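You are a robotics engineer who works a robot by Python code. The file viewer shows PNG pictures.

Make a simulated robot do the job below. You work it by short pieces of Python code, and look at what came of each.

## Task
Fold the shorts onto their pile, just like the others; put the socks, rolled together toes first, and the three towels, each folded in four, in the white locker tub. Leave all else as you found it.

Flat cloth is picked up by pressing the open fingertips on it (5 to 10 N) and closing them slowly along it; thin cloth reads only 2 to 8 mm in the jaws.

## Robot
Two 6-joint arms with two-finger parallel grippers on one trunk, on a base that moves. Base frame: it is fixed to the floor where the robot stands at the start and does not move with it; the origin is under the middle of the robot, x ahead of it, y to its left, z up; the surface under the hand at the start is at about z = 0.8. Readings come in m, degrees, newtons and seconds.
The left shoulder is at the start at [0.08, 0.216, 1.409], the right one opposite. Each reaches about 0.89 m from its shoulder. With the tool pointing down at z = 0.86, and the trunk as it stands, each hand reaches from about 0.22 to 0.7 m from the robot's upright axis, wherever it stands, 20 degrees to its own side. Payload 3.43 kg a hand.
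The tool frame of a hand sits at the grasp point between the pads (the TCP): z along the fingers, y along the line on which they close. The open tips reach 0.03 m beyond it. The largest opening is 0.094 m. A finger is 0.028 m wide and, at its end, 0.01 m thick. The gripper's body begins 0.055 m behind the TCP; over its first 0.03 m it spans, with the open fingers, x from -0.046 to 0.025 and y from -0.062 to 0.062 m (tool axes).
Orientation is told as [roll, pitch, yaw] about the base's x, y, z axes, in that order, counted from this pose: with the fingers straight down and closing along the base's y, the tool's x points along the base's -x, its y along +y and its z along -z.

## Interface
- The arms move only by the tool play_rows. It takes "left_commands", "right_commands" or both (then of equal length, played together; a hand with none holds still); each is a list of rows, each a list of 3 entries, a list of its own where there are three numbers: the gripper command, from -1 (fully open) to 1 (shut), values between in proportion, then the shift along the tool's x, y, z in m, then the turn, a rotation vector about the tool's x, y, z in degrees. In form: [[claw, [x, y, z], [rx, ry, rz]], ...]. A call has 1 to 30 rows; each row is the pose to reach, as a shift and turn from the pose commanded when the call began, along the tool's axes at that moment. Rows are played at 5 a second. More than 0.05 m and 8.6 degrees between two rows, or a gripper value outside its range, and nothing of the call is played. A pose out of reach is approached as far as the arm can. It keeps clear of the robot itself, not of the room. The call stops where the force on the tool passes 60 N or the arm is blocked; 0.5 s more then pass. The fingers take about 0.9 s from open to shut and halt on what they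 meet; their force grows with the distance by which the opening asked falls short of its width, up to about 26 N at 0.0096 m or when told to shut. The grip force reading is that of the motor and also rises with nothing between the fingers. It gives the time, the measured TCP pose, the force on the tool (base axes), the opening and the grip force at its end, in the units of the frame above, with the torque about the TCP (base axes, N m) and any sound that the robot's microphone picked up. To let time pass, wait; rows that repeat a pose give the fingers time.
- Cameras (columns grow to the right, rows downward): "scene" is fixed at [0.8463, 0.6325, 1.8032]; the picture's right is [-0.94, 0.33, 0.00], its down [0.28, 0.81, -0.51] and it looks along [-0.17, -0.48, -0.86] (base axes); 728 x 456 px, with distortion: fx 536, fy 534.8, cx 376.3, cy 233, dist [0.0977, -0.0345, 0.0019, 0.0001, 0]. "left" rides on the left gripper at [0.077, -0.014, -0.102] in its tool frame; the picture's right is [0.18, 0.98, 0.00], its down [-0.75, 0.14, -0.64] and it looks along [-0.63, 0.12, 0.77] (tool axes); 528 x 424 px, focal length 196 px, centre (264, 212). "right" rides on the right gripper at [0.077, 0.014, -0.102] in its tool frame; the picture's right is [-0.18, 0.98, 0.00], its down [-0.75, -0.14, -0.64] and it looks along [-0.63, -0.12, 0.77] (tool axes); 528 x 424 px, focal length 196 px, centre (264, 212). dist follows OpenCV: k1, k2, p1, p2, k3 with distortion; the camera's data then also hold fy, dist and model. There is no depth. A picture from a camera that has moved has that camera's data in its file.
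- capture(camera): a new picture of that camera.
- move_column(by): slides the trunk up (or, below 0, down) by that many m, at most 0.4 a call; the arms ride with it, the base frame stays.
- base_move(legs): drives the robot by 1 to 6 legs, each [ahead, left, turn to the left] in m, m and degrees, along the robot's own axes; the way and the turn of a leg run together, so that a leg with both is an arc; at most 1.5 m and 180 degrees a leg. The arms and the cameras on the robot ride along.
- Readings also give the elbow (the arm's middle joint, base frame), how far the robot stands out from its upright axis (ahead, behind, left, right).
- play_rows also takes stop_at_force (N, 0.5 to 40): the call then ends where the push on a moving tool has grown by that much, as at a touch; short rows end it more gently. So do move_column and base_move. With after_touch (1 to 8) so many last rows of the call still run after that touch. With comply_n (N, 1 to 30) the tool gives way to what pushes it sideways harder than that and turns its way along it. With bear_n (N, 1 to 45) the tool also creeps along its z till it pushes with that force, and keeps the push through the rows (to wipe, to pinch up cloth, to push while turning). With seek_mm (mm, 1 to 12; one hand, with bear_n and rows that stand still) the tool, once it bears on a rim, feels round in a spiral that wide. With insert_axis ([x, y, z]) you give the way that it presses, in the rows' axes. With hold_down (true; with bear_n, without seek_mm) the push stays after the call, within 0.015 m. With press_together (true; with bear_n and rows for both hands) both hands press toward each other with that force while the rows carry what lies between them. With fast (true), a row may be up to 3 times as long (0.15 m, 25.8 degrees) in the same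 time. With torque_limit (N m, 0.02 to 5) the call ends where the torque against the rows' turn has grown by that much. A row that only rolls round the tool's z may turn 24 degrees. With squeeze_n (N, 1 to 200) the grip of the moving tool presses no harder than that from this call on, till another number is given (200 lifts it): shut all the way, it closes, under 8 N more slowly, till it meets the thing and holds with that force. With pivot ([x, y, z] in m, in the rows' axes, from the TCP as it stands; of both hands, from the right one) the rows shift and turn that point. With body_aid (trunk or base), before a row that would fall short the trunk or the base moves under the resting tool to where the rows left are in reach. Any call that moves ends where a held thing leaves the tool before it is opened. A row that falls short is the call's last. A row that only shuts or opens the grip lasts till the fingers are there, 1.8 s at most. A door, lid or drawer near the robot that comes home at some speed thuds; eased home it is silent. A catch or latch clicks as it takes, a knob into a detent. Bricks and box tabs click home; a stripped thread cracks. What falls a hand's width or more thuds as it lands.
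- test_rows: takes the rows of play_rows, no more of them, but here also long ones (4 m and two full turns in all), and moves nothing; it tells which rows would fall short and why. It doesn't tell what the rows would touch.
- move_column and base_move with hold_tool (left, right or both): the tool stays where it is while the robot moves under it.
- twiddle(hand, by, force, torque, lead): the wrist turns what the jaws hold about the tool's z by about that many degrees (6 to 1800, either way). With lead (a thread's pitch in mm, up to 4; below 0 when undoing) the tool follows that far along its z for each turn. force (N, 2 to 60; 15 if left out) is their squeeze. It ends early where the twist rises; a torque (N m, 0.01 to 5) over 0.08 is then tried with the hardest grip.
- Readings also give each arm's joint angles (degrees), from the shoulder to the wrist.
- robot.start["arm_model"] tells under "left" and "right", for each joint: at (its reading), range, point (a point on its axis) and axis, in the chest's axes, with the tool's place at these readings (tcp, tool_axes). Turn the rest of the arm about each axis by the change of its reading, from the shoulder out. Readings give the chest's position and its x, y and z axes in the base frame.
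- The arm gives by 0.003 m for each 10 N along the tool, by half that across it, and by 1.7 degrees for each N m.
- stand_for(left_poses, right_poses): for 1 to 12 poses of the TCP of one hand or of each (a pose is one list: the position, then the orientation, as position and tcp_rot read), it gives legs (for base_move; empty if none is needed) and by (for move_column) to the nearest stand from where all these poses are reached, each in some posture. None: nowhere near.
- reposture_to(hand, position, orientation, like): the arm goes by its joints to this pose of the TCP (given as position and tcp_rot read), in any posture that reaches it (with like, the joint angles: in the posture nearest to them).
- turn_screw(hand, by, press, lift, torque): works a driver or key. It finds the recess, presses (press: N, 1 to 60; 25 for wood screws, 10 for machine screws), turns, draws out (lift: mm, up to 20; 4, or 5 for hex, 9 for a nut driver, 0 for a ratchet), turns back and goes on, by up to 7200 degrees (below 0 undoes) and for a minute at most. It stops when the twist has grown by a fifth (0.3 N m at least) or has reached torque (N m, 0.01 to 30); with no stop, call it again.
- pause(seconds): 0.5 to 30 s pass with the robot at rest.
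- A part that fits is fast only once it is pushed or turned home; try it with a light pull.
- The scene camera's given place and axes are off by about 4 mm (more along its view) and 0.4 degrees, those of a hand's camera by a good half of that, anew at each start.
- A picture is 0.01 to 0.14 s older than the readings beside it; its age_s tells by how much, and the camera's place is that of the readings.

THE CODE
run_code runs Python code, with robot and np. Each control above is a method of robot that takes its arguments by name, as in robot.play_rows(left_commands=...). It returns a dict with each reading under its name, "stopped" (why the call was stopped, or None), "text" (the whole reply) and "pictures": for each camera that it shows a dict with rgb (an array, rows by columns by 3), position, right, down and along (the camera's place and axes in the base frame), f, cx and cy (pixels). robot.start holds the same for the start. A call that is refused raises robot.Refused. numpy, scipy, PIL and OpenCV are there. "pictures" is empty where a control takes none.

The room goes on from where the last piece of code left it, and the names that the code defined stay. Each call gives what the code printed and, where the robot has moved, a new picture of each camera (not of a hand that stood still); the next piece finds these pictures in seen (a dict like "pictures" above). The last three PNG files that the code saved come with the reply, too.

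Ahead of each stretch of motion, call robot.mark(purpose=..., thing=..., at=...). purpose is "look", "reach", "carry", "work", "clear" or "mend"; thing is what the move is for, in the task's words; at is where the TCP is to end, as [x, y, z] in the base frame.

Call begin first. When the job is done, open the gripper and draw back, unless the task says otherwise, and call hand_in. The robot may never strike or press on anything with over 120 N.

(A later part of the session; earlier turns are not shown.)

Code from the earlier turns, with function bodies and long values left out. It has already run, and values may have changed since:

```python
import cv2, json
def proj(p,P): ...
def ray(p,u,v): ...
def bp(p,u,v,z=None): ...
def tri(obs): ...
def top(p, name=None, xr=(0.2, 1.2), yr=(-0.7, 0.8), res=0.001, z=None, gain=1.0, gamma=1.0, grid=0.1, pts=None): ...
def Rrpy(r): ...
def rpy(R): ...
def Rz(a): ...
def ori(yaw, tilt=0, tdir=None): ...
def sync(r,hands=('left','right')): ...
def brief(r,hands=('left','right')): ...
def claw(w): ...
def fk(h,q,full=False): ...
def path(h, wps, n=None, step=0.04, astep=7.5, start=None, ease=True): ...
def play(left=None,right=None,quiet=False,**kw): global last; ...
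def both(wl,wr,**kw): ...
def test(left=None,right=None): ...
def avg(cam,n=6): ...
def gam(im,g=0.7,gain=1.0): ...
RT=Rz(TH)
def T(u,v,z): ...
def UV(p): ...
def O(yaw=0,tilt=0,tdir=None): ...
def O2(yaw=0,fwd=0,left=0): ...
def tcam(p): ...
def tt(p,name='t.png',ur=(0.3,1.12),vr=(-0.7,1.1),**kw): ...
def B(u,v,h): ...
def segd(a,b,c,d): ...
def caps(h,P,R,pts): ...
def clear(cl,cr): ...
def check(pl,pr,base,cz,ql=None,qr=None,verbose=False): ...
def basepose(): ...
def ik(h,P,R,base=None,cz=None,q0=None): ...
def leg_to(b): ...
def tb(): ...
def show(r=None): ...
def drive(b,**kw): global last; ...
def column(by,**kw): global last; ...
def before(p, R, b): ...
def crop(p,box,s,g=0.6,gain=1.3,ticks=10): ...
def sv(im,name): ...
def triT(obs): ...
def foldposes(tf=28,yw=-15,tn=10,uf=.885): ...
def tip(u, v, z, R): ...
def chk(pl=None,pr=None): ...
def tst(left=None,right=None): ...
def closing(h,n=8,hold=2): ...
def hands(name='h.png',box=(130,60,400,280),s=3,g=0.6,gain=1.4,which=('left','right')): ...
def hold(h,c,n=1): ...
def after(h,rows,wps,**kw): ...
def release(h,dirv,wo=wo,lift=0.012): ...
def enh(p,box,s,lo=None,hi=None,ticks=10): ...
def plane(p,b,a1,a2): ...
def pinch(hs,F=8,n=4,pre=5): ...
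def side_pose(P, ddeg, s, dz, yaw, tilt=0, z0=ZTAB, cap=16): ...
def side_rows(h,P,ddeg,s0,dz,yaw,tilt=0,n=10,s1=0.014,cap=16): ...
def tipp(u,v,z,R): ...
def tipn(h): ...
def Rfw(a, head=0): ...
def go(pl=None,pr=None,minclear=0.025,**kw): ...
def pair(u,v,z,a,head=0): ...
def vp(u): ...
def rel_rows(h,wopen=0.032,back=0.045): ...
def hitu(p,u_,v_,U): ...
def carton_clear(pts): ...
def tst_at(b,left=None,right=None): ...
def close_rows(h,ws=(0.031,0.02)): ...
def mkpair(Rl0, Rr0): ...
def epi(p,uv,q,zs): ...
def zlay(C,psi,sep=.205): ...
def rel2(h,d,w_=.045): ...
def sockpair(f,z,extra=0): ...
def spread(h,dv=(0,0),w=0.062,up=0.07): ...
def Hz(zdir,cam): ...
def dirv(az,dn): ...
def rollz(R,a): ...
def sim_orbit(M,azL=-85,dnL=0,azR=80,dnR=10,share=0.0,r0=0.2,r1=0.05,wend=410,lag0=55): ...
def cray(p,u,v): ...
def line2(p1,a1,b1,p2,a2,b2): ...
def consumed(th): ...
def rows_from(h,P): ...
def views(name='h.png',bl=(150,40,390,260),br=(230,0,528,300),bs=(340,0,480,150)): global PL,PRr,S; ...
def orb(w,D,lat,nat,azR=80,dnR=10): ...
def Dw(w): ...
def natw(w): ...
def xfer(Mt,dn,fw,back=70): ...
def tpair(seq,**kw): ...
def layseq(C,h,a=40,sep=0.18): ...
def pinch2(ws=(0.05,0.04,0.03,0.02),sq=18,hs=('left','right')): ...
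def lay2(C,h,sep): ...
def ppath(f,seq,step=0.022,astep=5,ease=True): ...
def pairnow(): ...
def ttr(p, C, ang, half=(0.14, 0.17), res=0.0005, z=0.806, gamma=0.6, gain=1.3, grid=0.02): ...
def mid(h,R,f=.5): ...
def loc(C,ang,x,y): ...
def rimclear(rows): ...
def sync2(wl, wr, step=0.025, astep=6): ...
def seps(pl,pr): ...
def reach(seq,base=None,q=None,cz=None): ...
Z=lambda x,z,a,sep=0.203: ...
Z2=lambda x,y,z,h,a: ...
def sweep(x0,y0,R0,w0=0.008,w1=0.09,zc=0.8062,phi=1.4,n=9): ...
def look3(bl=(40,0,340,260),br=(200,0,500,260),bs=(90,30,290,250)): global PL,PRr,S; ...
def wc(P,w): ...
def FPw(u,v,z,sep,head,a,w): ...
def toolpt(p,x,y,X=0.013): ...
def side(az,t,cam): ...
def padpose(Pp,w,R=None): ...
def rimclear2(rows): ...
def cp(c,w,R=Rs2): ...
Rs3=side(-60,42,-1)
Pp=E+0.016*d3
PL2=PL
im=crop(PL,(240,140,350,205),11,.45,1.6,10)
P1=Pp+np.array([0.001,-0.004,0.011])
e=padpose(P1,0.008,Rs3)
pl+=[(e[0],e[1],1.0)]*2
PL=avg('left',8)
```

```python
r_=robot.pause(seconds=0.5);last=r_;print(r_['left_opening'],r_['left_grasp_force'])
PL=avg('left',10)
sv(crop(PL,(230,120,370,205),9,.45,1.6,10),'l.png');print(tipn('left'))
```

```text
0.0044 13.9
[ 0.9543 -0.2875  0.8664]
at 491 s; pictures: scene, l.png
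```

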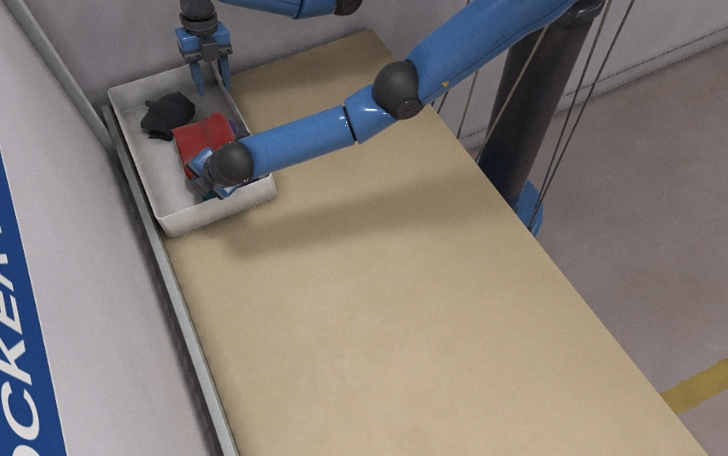

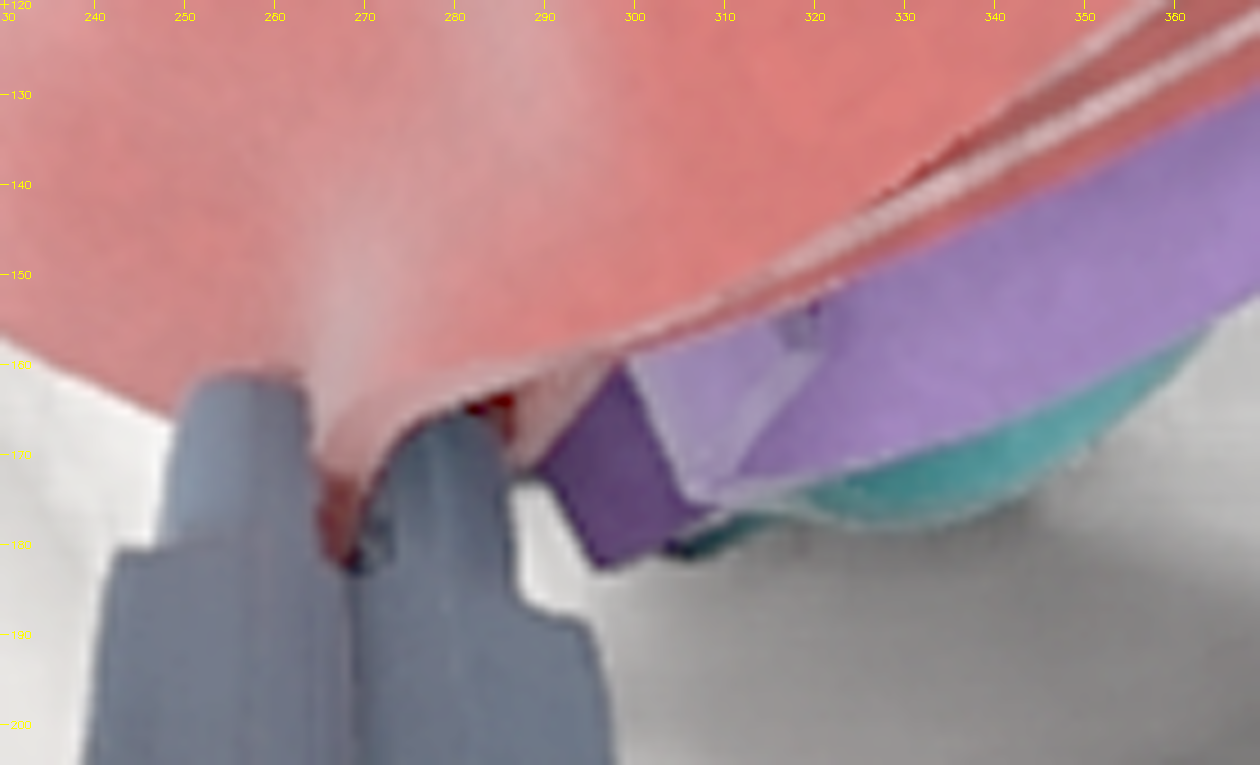

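```python
for az,t in[(-60,33),(-66,33),(-70,33),(-66,30),(-72,30)]:
    R_=side(az,t,-1)
    G=[padpose(p,0.046,R_) for p in([0.945,-0.263,0.855],[0.948,-0.285,0.855])]
    print(az,t,rimclear2(G),ik('left',G[1][0],G[1][1],None,None,last['left_joint angles'])[:2])
Rm=side(-62,38,-1)
cA=np.array([0.963,-0.288,0.886])
pl=path('left',[cp(cA,0,Rm)],step=0.012)
robot.mark(purpose='mend',thing='purple towel',at=list(map(float,pl[-1][0])))
play(pl,None);show()
PL3=avg('left',8)
sv(crop(PL3,(220,100,380,205),8,.45,1.6,10),'l.png')
```

```text
-60 33 [0.    0.018] (array([-15. ,  58.3,   0. ,  12.5,  29.9, -49.7,  30. ]), 2.6)
-66 33 [0.    0.017] (array([-14.5,  58.4,   0. ,  12.5,  31.8, -52. ,  23.4]), 8.6)
-70 33 [0.    0.017] (array([-14.1,  58.5,   0. ,  12.5,  32.7, -53.5,  19.3]), 12.9)
-66 30 [0.001 0.02 ] (array([-15.3,  59. ,   0. ,  12.5,  28. , -52.8,  26.5]), 11.8)
-72 30 [0.001 0.02 ] (array([-14.9,  59.1,   0. ,  12.5,  29.4, -54.8,  20.2]), 17.5)
t 492.2 stopped: None base [0.2475, -0.2063, 7.7] chest [0.249, -0.211, 1.3631]
  left [0.9831, -0.1317, 0.91] [-37.8, 0.0, 36.4] F [0.7, 1.3, 0.9] open 0.0044 gf 13.5 q [-12.2, 51.5, 0.0, 27.9, 33.5, -57.5, 27.7]
  > left joints allow a turn about the tool's z of: [200.0, -140.0]
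  > stops so far: 1
base(table) [ 0.216 -0.245 -0.208] cz 1.3631 | left uvz [ 0.954  -0.2714  0.91  ] open 0.0044 | right uvz [ 0.8404 -0.4317  0.9941] open 0.0449
at 492 s; pictures: scene, left, l.png
```

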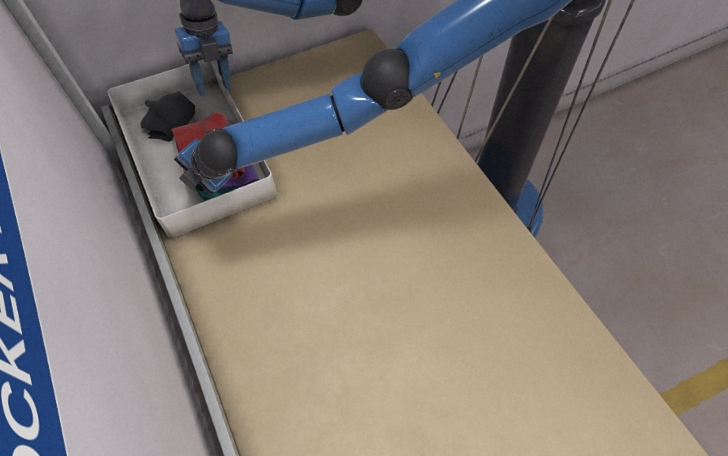

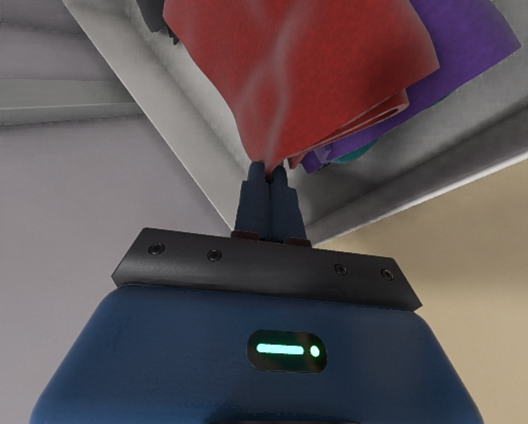

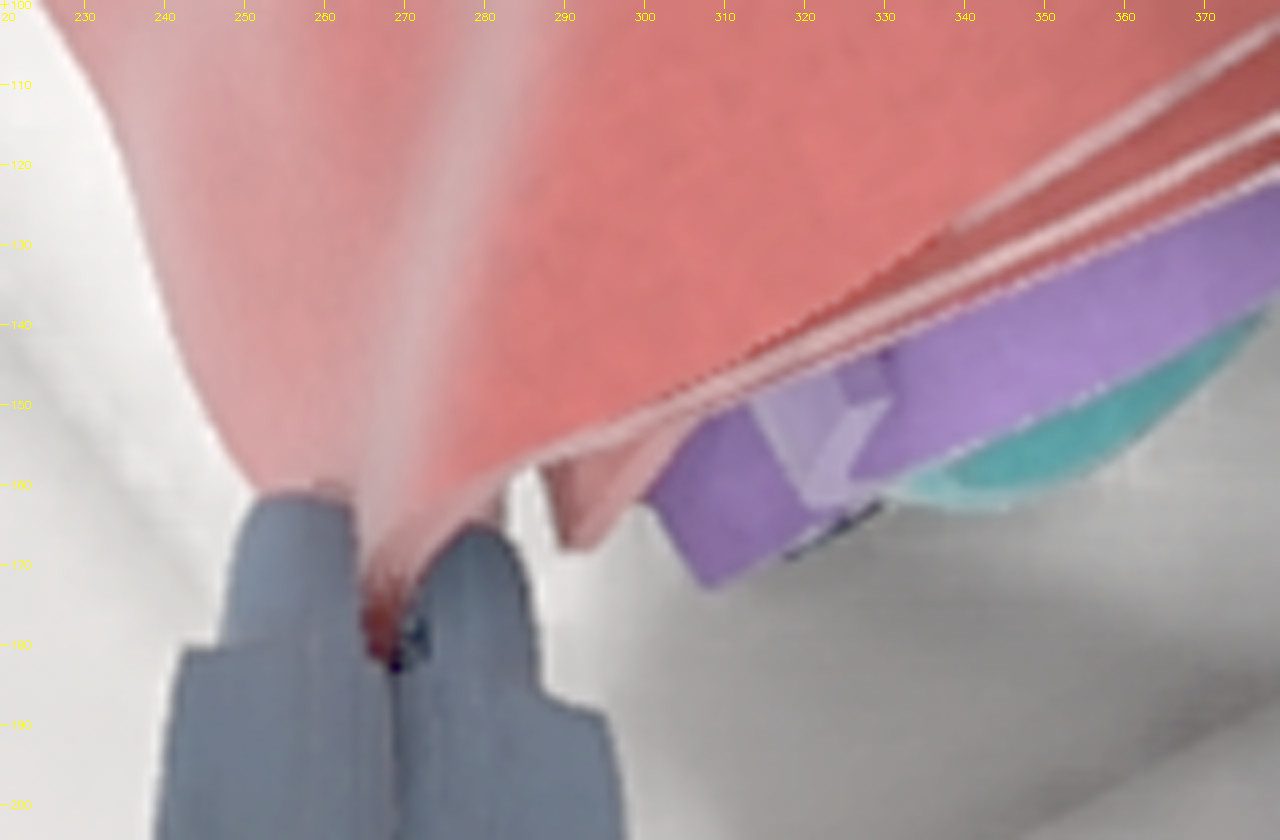

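```python
print(UV(PL['position']),UV(PL3['position']))
for n,a,b in[('flap corner',(321,158.5),(331,149.3)),('roll',(306,175),(321,162)),('2nd corner',(296.5,182.5),(308,173))]:
    print(n,triT([(PL,*a),(PL3,*b)]))
for px in [(331,149.3),(325,150),(321,162),(313,149.5),(329,143),(290,168),(294,168),(307,151.5),(350,133),(378,122)]:
    print(px,[UV(bp(PL3,*px,z)).round(4)[:2] for z in(0.852,0.858,0.866,0.874)])
S=avg('scene',12);sv(crop(S,(180,155,265,205),14,.6,1.4,10),'s.png')
PL3=avg('left',16);sv(crop(PL3,(280,130,345,180),18,.45,1.6,10),'l.png')
```

```text
[ 0.84930292 -0.25915055  0.9743    ] [ 0.86246232 -0.26247321  0.9996    ]
flap corner (array([ 0.9489, -0.2823,  0.7884]), [0.0018, 0.0018])
roll (array([ 0.9472, -0.2749,  0.8278]), [0.0006, 0.0006])
2nd corner (array([ 0.9796, -0.2771,  0.8022]), [0.0012, 0.0012])
(331, 149.3) [array([ 0.9233, -0.2752]), array([ 0.9209, -0.2747]), array([ 0.9176, -0.274 ]), array([ 0.9143, -0.2733])]
(325, 150) [array([ 0.9272, -0.2777]), array([ 0.9245, -0.2771]), array([ 0.921 , -0.2763]), array([ 0.9175, -0.2755])]
(321, 162) [array([ 0.9354, -0.2727]), array([ 0.9324, -0.2723]), array([ 0.9285, -0.2717]), array([ 0.9245, -0.2712])]
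(313, 149.5) [array([ 0.9344, -0.2842]), array([ 0.9315, -0.2834]), array([ 0.9276, -0.2822]), array([ 0.9237, -0.281 ])]
(329, 143) [array([ 0.9217, -0.2797]), array([ 0.9193, -0.279 ]), array([ 0.9161, -0.2781]), array([ 0.9129, -0.2771])]
(290, 168) [array([ 0.9614, -0.2861]), array([ 0.9574, -0.2851]), array([ 0.952 , -0.2838]), array([ 0.9467, -0.2826])]
(294, 168) [array([ 0.9582, -0.2837]), array([ 0.9543, -0.2828]), array([ 0.9491, -0.2816]), array([ 0.9439, -0.2805])]
(307, 151.5) [array([ 0.9394, -0.2864]), array([ 0.9362, -0.2854]), array([ 0.9321, -0.2841]), array([ 0.9279, -0.2828])]
(350, 133) [array([ 0.9067, -0.2753]), array([ 0.9049, -0.2748]), array([ 0.9025, -0.2741]), array([ 0.9001, -0.2734])]
(378, 122) [array([ 0.8908, -0.2693]), array([ 0.8896, -0.269 ]), array([ 0.8881, -0.2687]), array([ 0.8865, -0.2683])]
at 492 s; pictures: s.png, l.png
```

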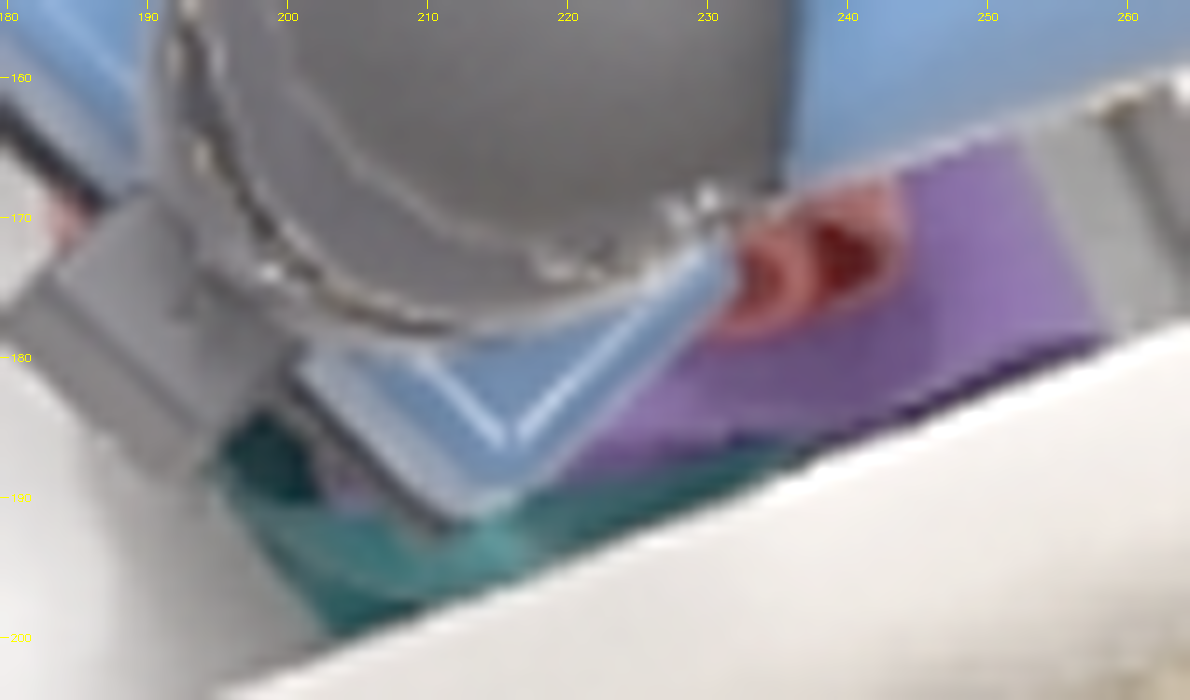

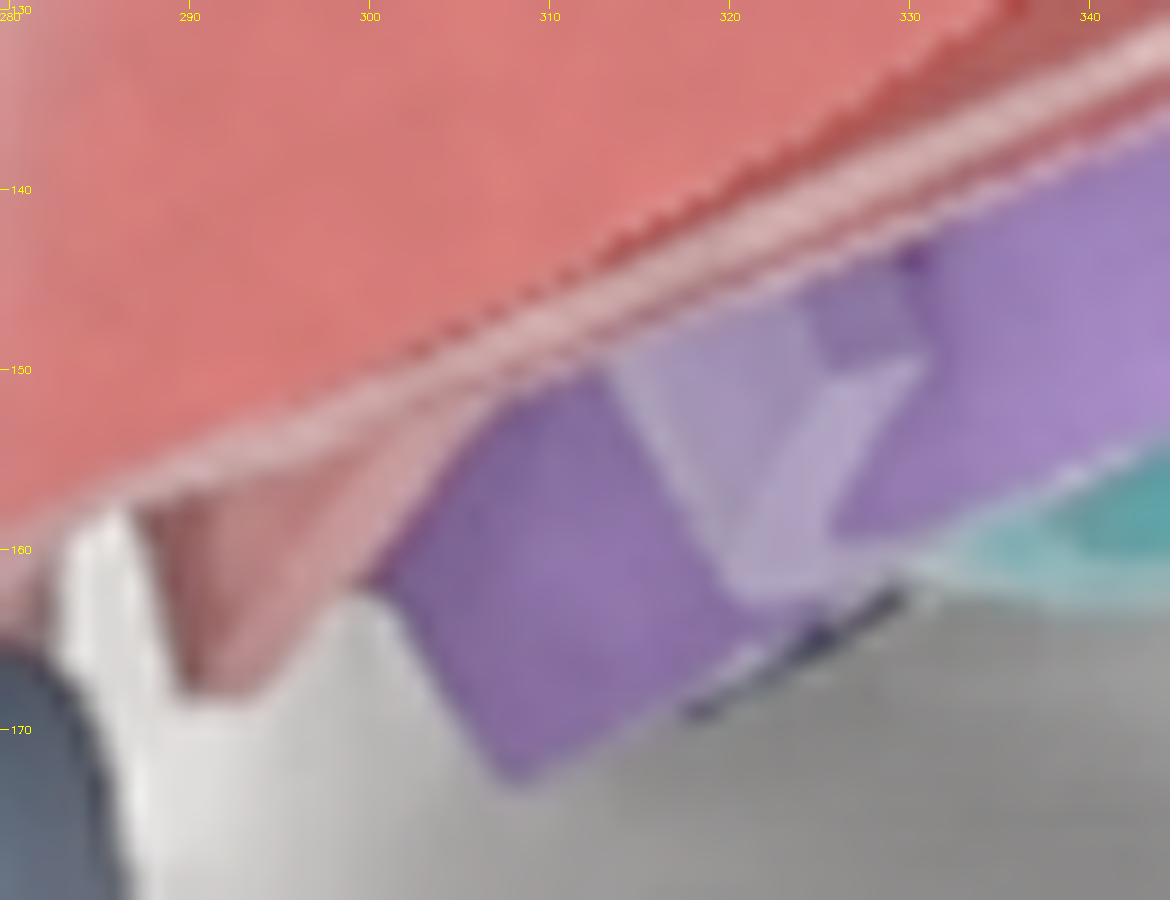

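```python
cA2=np.array([0.965,-0.293,0.884])
Rm=side(-62,38,-1);dm=(RT.T@Rm)[:,2]
pl=[cp(cA2,0.012,Rm),cp(cA2,0.02,Rm),cp(cA2-0.002*dm,0.024,Rm)]
R4=side(-22,33,-1);Rt4=RT.T@R4;d4=Rt4[:,2];x4=Rt4[:,0];n4=Rt4[:,1]*(-np.sign(Rt4[2,1]))
pre=padpose([0.893,-0.253,0.882],0.05,R4)
Rmid=side(-50,36,-1)
pl=after('left',pl,[cp(cA2-0.022*dm+[0,0,0.003],0.03,Rm),cp([0.935,-0.268,0.903],0.04,Rmid),pre],step=0.014,astep=6)
print(len(pl),rimclear2(pl))
robot.mark(purpose='mend',thing='purple towel',at=list(map(float,pl[-1][0])))
if rimclear2(pl).min()>=0.003: go(pl,None)
PL=avg('left',12);S=avg('scene',12)
sv(crop(PL,(190,70,380,220),6.5,.45,1.6,10),'l.png');sv(crop(S,(170,140,265,205),12,.6,1.4,10),'s.png')
```

```text
12 [0.031 0.027 0.025 0.026 0.028 0.021 0.013 0.01  0.008 0.007 0.007 0.008]
rows 12 ik err L/R 0.0 0.0 min clear 0.063 at 11
t 495.6 stopped: None base [0.2475, -0.2063, 7.7] chest [0.2488, -0.2106, 1.3632]
  left [0.9243, -0.1227, 0.9214] [-32.8, 0.1, 76.1] F [1.2, 0.9, 0.5] open 0.0503 gf 0.0 q [-20.0, 29.7, 0.0, 71.8, 1.2, -68.7, 88.0]
  > left joints allow a turn about the tool's z of: [260.0, -80.0]
  > stops so far: 1
base(table) [ 0.216 -0.244 -0.208] cz 1.3632 | left uvz [ 0.8971 -0.2541  0.9214] open 0.0503 | right uvz [ 0.8403 -0.4313  0.9942] open 0.0449
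at 496 s; pictures: scene, left, l.png, s.png
```

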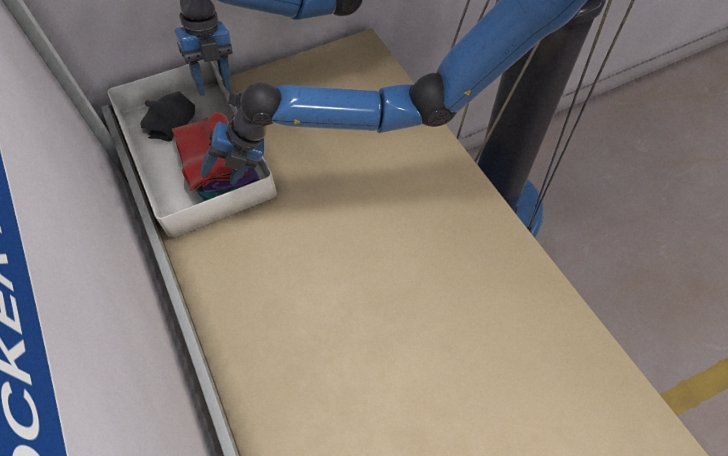

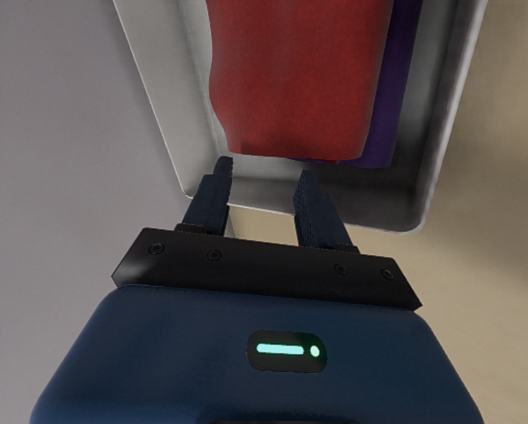

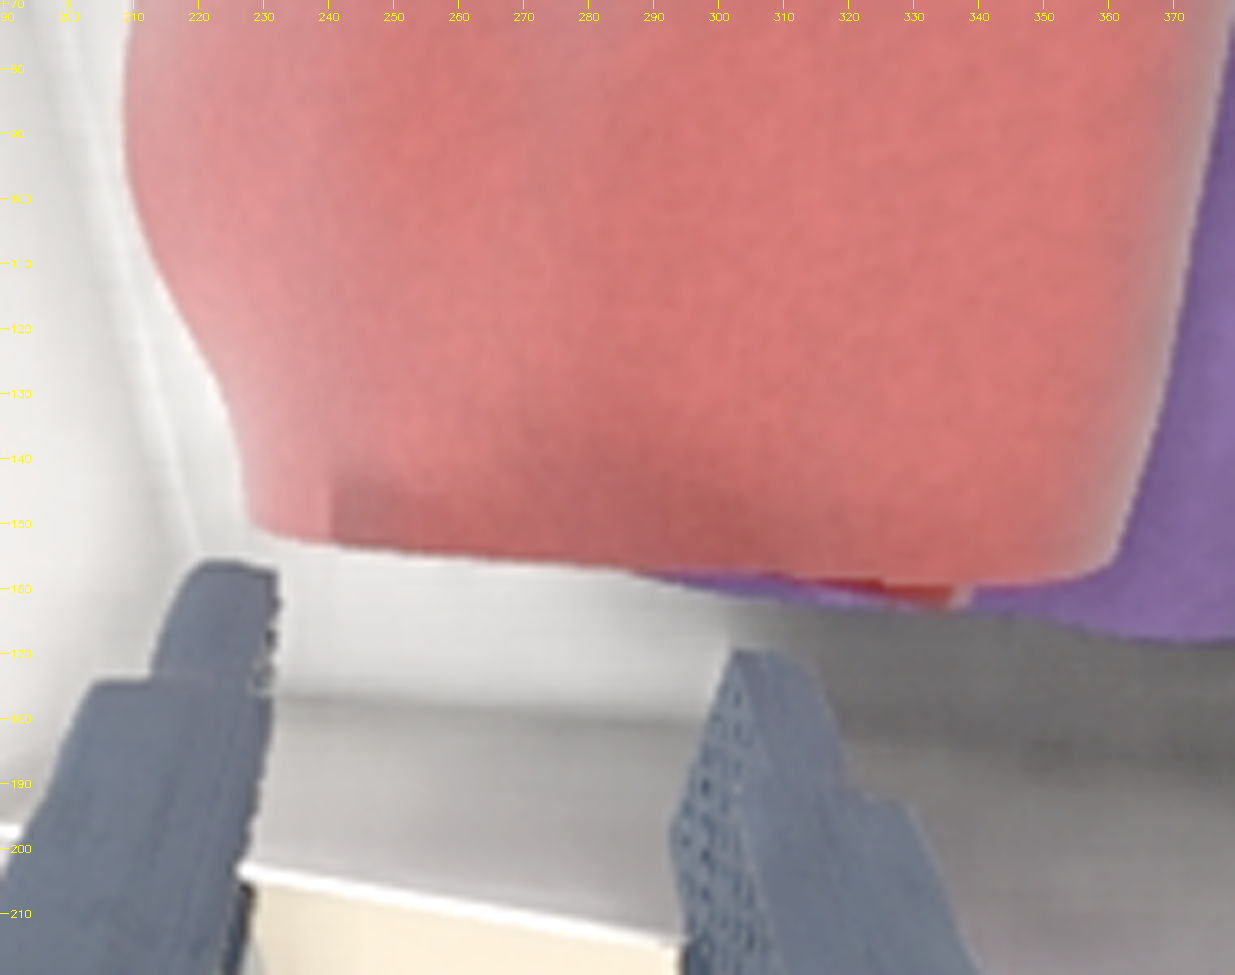

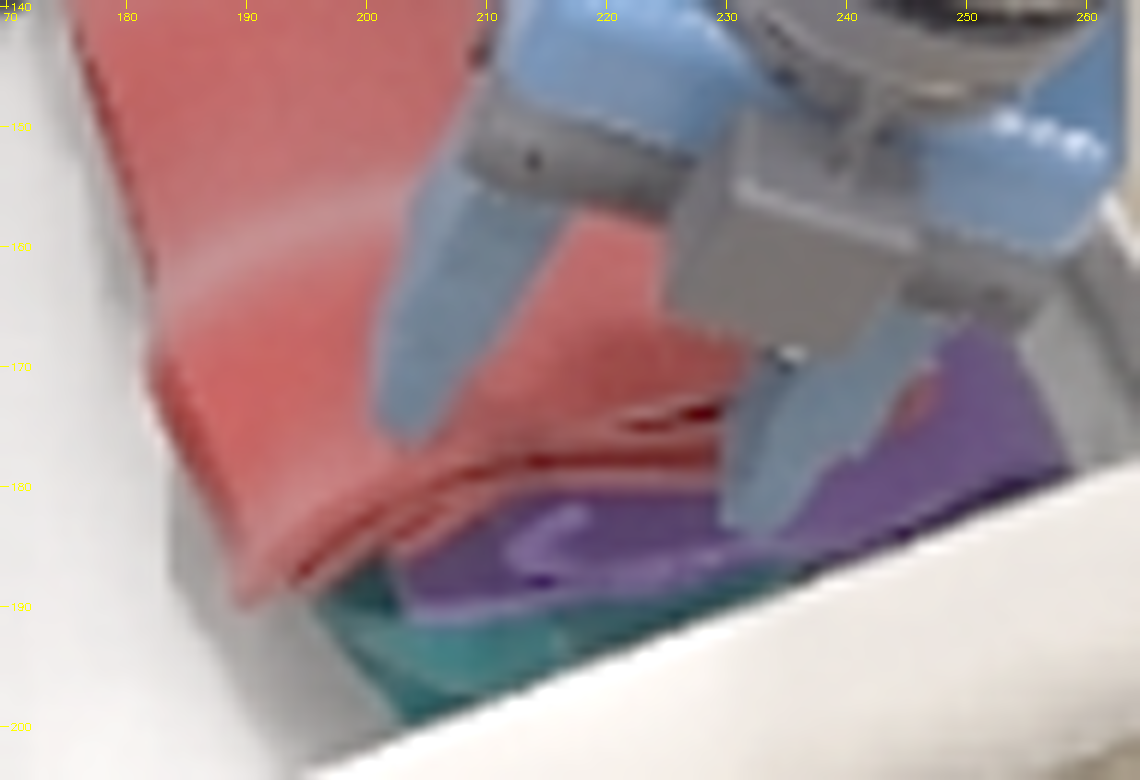

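```python
print(UV(PL['position']))
print('top corner',triT([(PL,229,151),(S,189.5,189.5)]))
def edge3(Lpts,Spx):
    # scene ray against the edge seen by the left camera
    o=S['position'];d=ray(S,*Spx);best=None
    for z in np.arange(0.84,0.90,0.0005):
        P_=bp(S,*Spx,z);x,y=proj(PL,P_);yy=np.interp(x,[p[0] for p in Lpts],[p[1] for p in Lpts])
        if best is None or abs(y-yy)<best[0]: best=(abs(y-yy),UV(P_).round(4))
    return best
top_e=[(229,151),(250,154),(280,157),(310,158),(340,159.5)]
for p in[(200,180),(210,177),(220,175.5),(228,174.5)]:print('top edge',edge3(top_e,p))
for p in[(220,179.7),(228,179.7)]:print('bottom edge',edge3([(300,157),(315,159.5),(335,163)],p))
for p in[(222,187.5),(230,186),(245,181)]:print('purple edge',edge3([(283,157),(320,162.5),(350,166),(375,168)],p))
for p in[(218,182),(212,185.5),(218,187.5),(204,191)]:print(p,[UV(bp(S,*p,z)).round(4) for z in(0.85,0.856,0.862,0.868)])
print('lower finger tip in scene',proj(S,T(*(tipn('left')+n4*0.03))))
```

```text
[ 0.82839491 -0.30926906  1.0152    ]
top corner (array([ 0.9721, -0.2749,  0.8635]), [0.0019, 0.0019])
top edge (np.float64(0.20043653062504063), array([ 0.9433, -0.2762,  0.8765]))
top edge (np.float64(0.04235794663267711), array([ 0.9222, -0.2743,  0.8765]))
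top edge (np.float64(0.10628589758084672), array([ 0.9022, -0.2718,  0.8725]))
top edge (np.float64(0.23806275055025594), array([ 0.8861, -0.27  ,  0.8685]))
bottom edge (np.float64(0.04847296391270106), array([ 0.9056, -0.2694,  0.8625]))
bottom edge (np.float64(0.2313442549786089), array([ 0.8903, -0.2665,  0.8565]))
purple edge (np.float64(0.008836358458495397), array([ 0.9084, -0.2626,  0.844 ]))
purple edge (np.float64(0.1450972466386986), array([ 0.8917, -0.2597,  0.8425]))
purple edge (np.float64(0.1461126224555187), array([ 0.8581, -0.2569,  0.8435]))
(218, 182) [array([ 0.9112, -0.2757,  0.85  ]), array([ 0.9113, -0.2708,  0.856 ]), array([ 0.9114, -0.2659,  0.862 ]), array([ 0.9115, -0.261 ,  0.868 ])]
(212, 185.5) [array([ 0.9257, -0.2726,  0.85  ]), array([ 0.9257, -0.2677,  0.856 ]), array([ 0.9257, -0.2628,  0.862 ]), array([ 0.9258, -0.2579,  0.868 ])]
(218, 187.5) [array([ 0.9161, -0.2617,  0.85  ]), array([ 0.9162, -0.2568,  0.856 ]), array([ 0.9162, -0.252 ,  0.862 ]), array([ 0.9163, -0.2472,  0.868 ])]
(204, 191) [array([ 0.9455, -0.2664,  0.85  ]), array([ 0.9454, -0.2615,  0.856 ]), array([ 0.9453, -0.2567,  0.862 ]), array([ 0.9452, -0.2518,  0.868 ])]
lower finger tip in scene (array(228.52478318), array(178.19167822))
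at 496 s; pictures: none, as the robot has not moved
```

```python
W=[([0.897,-0.2555,0.863],0.066),([0.902,-0.260,0.854],0.07),([0.911,-0.2685,0.8535],0.07),([0.928,-0.2715,0.855],0.07),([0.945,-0.270,0.856],0.07),([0.958,-0.263,0.858],0.07),([0.958,-0.258,0.875],0.066),([0.948,-0.256,0.90],0.06)]
pl=path('left',[padpose(p,w,R4) for p,w in W],step=0.008)
print(len(pl),rimclear2(pl))
robot.mark(purpose='mend',thing='purple towel',at=list(map(float,pl[-1][0])))
if rimclear2(pl).min()>=0.002: go(pl,None)
PL=avg('left',12);S=avg('scene',12)
sv(crop(PL,(190,70,420,220),5.5,.45,1.6,10),'l.png');sv(crop(S,(170,140,265,205),12,.6,1.4,10),'s.png')
```

```text
19 [0.007 0.005 0.004 0.005 0.007 0.013 0.015 0.017 0.018 0.017 0.015 0.011 0.009 0.009 0.012 0.013 0.014 0.015 0.018]
rows 19 ik err L/R 0.0 0.0 min clear 0.048 at 7
t 500.0 stopped: None base [0.2475, -0.2063, 7.7] chest [0.2488, -0.2107, 1.3632]
  left [0.983, -0.1189, 0.9422] [-33.1, 0.1, 76.1] F [1.9, 0.6, -0.1] open 0.0593 gf 0.0 q [-18.4, 41.2, 0.0, 55.4, 2.3, -63.5, 86.1]
  > left joints allow a turn about the tool's z of: [250.0, -80.0]
  > stops so far: 1
base(table) [ 0.216 -0.244 -0.208] cz 1.3632 | left uvz [ 0.9558 -0.2587  0.9422] open 0.0593 | right uvz [ 0.8403 -0.4313  0.9943] open 0.0449
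at 500 s; pictures: scene, left, l.png, s.png
```

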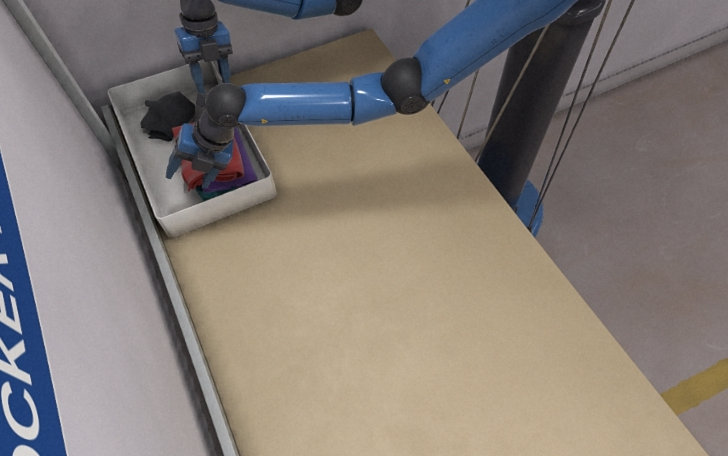

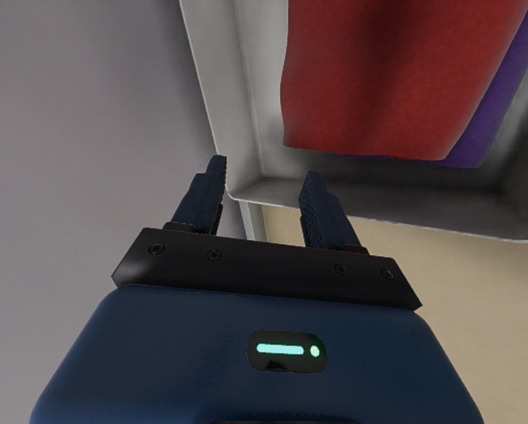

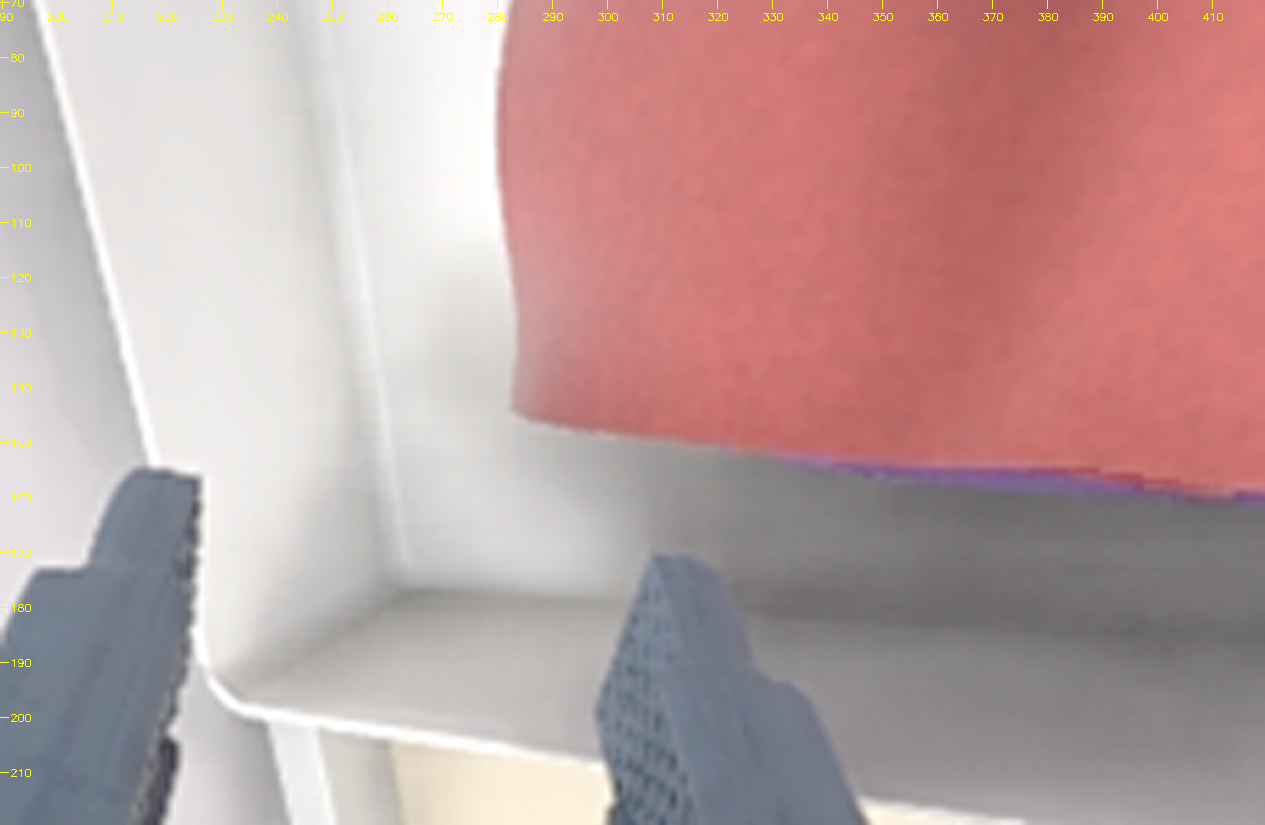

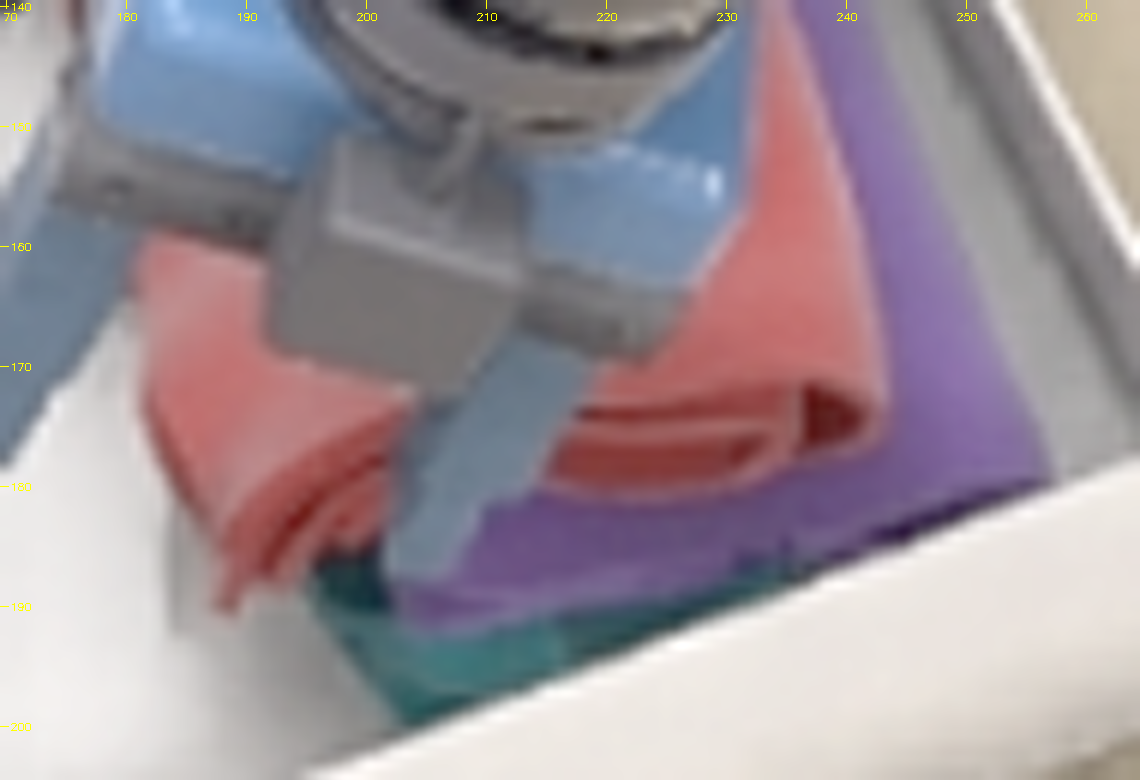

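```python
R5=side(-22,24,-1)
pl=path('left',[padpose([0.915,-0.252,0.93],0.06,side(-22,30,-1)),padpose([0.85,-0.245,0.955],0.06,R5)],step=0.025)
robot.mark(purpose='clear',thing='purple towel',at=list(map(float,pl[-1][0])))
go(pl,None)
PL=avg('left',12);S=avg('scene',16);PRr=avg('right',8)
sv(np.hstack([crop(PL,(140,20,340,200),4,.45,1.6,20),crop(PRr,(140,60,340,240),4,.45,1.6,20)]),'l.png');sv(crop(S,(165,105,265,205),10,.6,1.4,10),'s.png')
```

```text
rows 5 ik err L/R 0.0 0.0 min clear 0.05 at 1
t 501.6 stopped: None base [0.2475, -0.2063, 7.7] chest [0.2489, -0.2106, 1.3632]
  left [0.8901, -0.1238, 0.9943] [-24.1, 0.0, 76.2] F [0.9, 0.9, 0.3] open 0.0593 gf 0.1 q [-21.0, 31.9, 0.0, 84.2, 0.4, -92.0, 89.3]
  > left joints allow a turn about the tool's z of: [260.0, -80.0]
  > stops so far: 1
base(table) [ 0.216 -0.244 -0.208] cz 1.3632 | left uvz [ 0.8631 -0.2502  0.9943] open 0.0593 | right uvz [ 0.8404 -0.4314  0.9943] open 0.0449
at 502 s; pictures: scene, left, l.png, s.png
```

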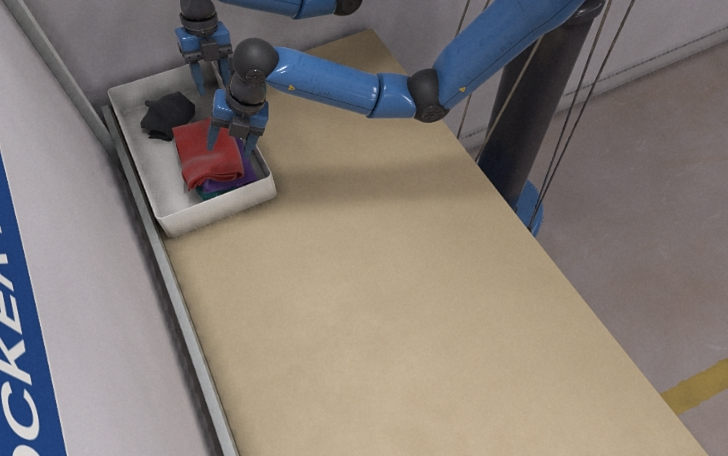

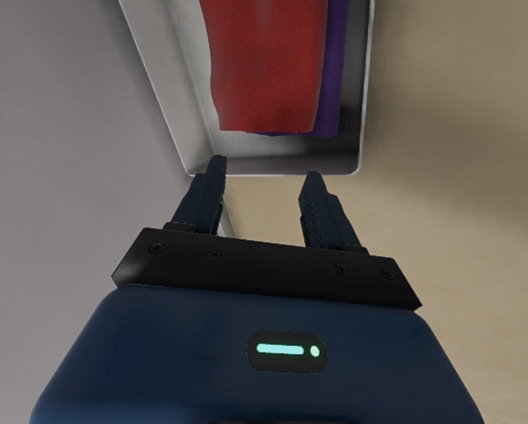

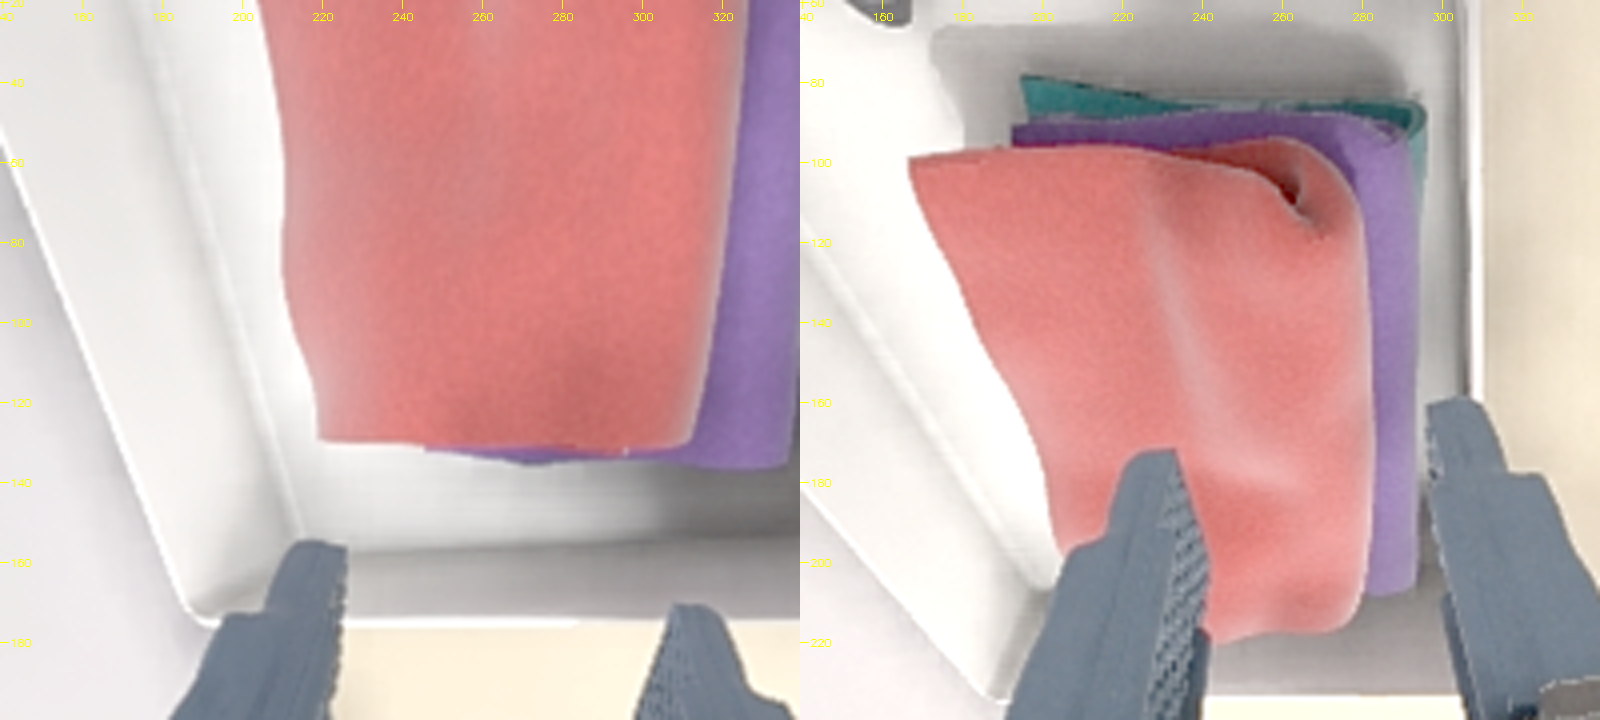

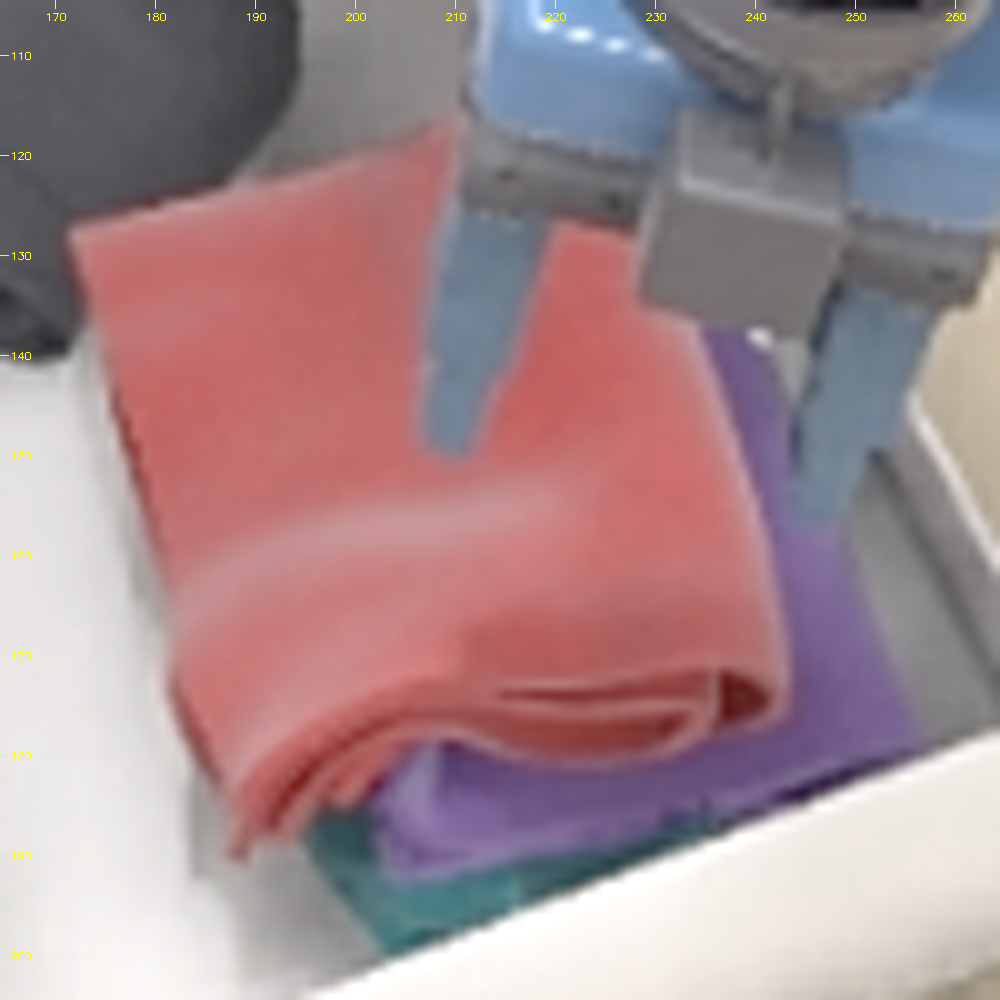

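```python
S=avg('scene',30)
sub=S['rgb'][165:200,180:235].astype(float)
g_=sub.mean(2);g_=np.clip((g_-np.percentile(g_,1))/(np.percentile(g_,75)-np.percentile(g_,1)),0,1)**0.8*255
a_=crop(S,(180,165,235,200),18,.6,1.7,5)
b_=cv2.resize(g_.astype(np.uint8),None,fx=18,fy=18,interpolation=cv2.INTER_LANCZOS4)
sv(np.vstack([a_,np.dstack([b_]*3)]),'s.png')
for p in[(207,179.5),(205.5,185),(209,190),(203.5,192),(188.5,190),(199,184.5),(193,188),(208,177)]:print(p,[UV(bp(S,*p,z)).round(3) for z in(0.85,0.86,0.87,0.88)])
print('red top corner',triT([(PL,219,129),(S,188.3,190.3)]))
print('red fold-left',triT([(PL,310,129),(S,243,175),(PRr,277,213)]))
print('red far-closed',triT([(PRr,166.5,99),(S,171.5,127.5)]))
```

```text
(207, 179.5) [array([ 0.93 , -0.293,  0.85 ]), array([ 0.93 , -0.285,  0.86 ]), array([ 0.93 , -0.276,  0.87 ]), array([ 0.93 , -0.268,  0.88 ])]
(205.5, 185) [array([ 0.938, -0.28 ,  0.85 ]), array([ 0.937, -0.272,  0.86 ]), array([ 0.937, -0.264,  0.87 ]), array([ 0.937, -0.256,  0.88 ])]
(209, 190) [array([ 0.935, -0.264,  0.85 ]), array([ 0.935, -0.256,  0.86 ]), array([ 0.935, -0.248,  0.87 ]), array([ 0.935, -0.24 ,  0.88 ])]
(203.5, 192) [array([ 0.947, -0.264,  0.85 ]), array([ 0.947, -0.256,  0.86 ]), array([ 0.947, -0.248,  0.87 ]), array([ 0.947, -0.24 ,  0.88 ])]
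(188.5, 190) [array([ 0.974, -0.284,  0.85 ]), array([ 0.973, -0.276,  0.86 ]), array([ 0.973, -0.267,  0.87 ]), array([ 0.972, -0.259,  0.88 ])]
(199, 184.5) [array([ 0.949, -0.288,  0.85 ]), array([ 0.949, -0.28 ,  0.86 ]), array([ 0.949, -0.271,  0.87 ]), array([ 0.949, -0.263,  0.88 ])]
(193, 188) [array([ 0.964, -0.285,  0.85 ]), array([ 0.963, -0.276,  0.86 ]), array([ 0.963, -0.268,  0.87 ]), array([ 0.963, -0.26 ,  0.88 ])]
(208, 177) [array([ 0.926, -0.298,  0.85 ]), array([ 0.926, -0.29 ,  0.86 ]), array([ 0.926, -0.282,  0.87 ]), array([ 0.926, -0.273,  0.88 ])]
red top corner (array([ 0.9781, -0.279 ,  0.8618]), [0.0059, 0.0059])
red fold-left (array([ 0.861 , -0.265 ,  0.8611]), [0.0053, 0.0053, 0.0037])
red far-closed (array([ 0.9548, -0.4617,  0.8621]), [0.0021, 0.0021])
at 502 s; pictures: s.png
```

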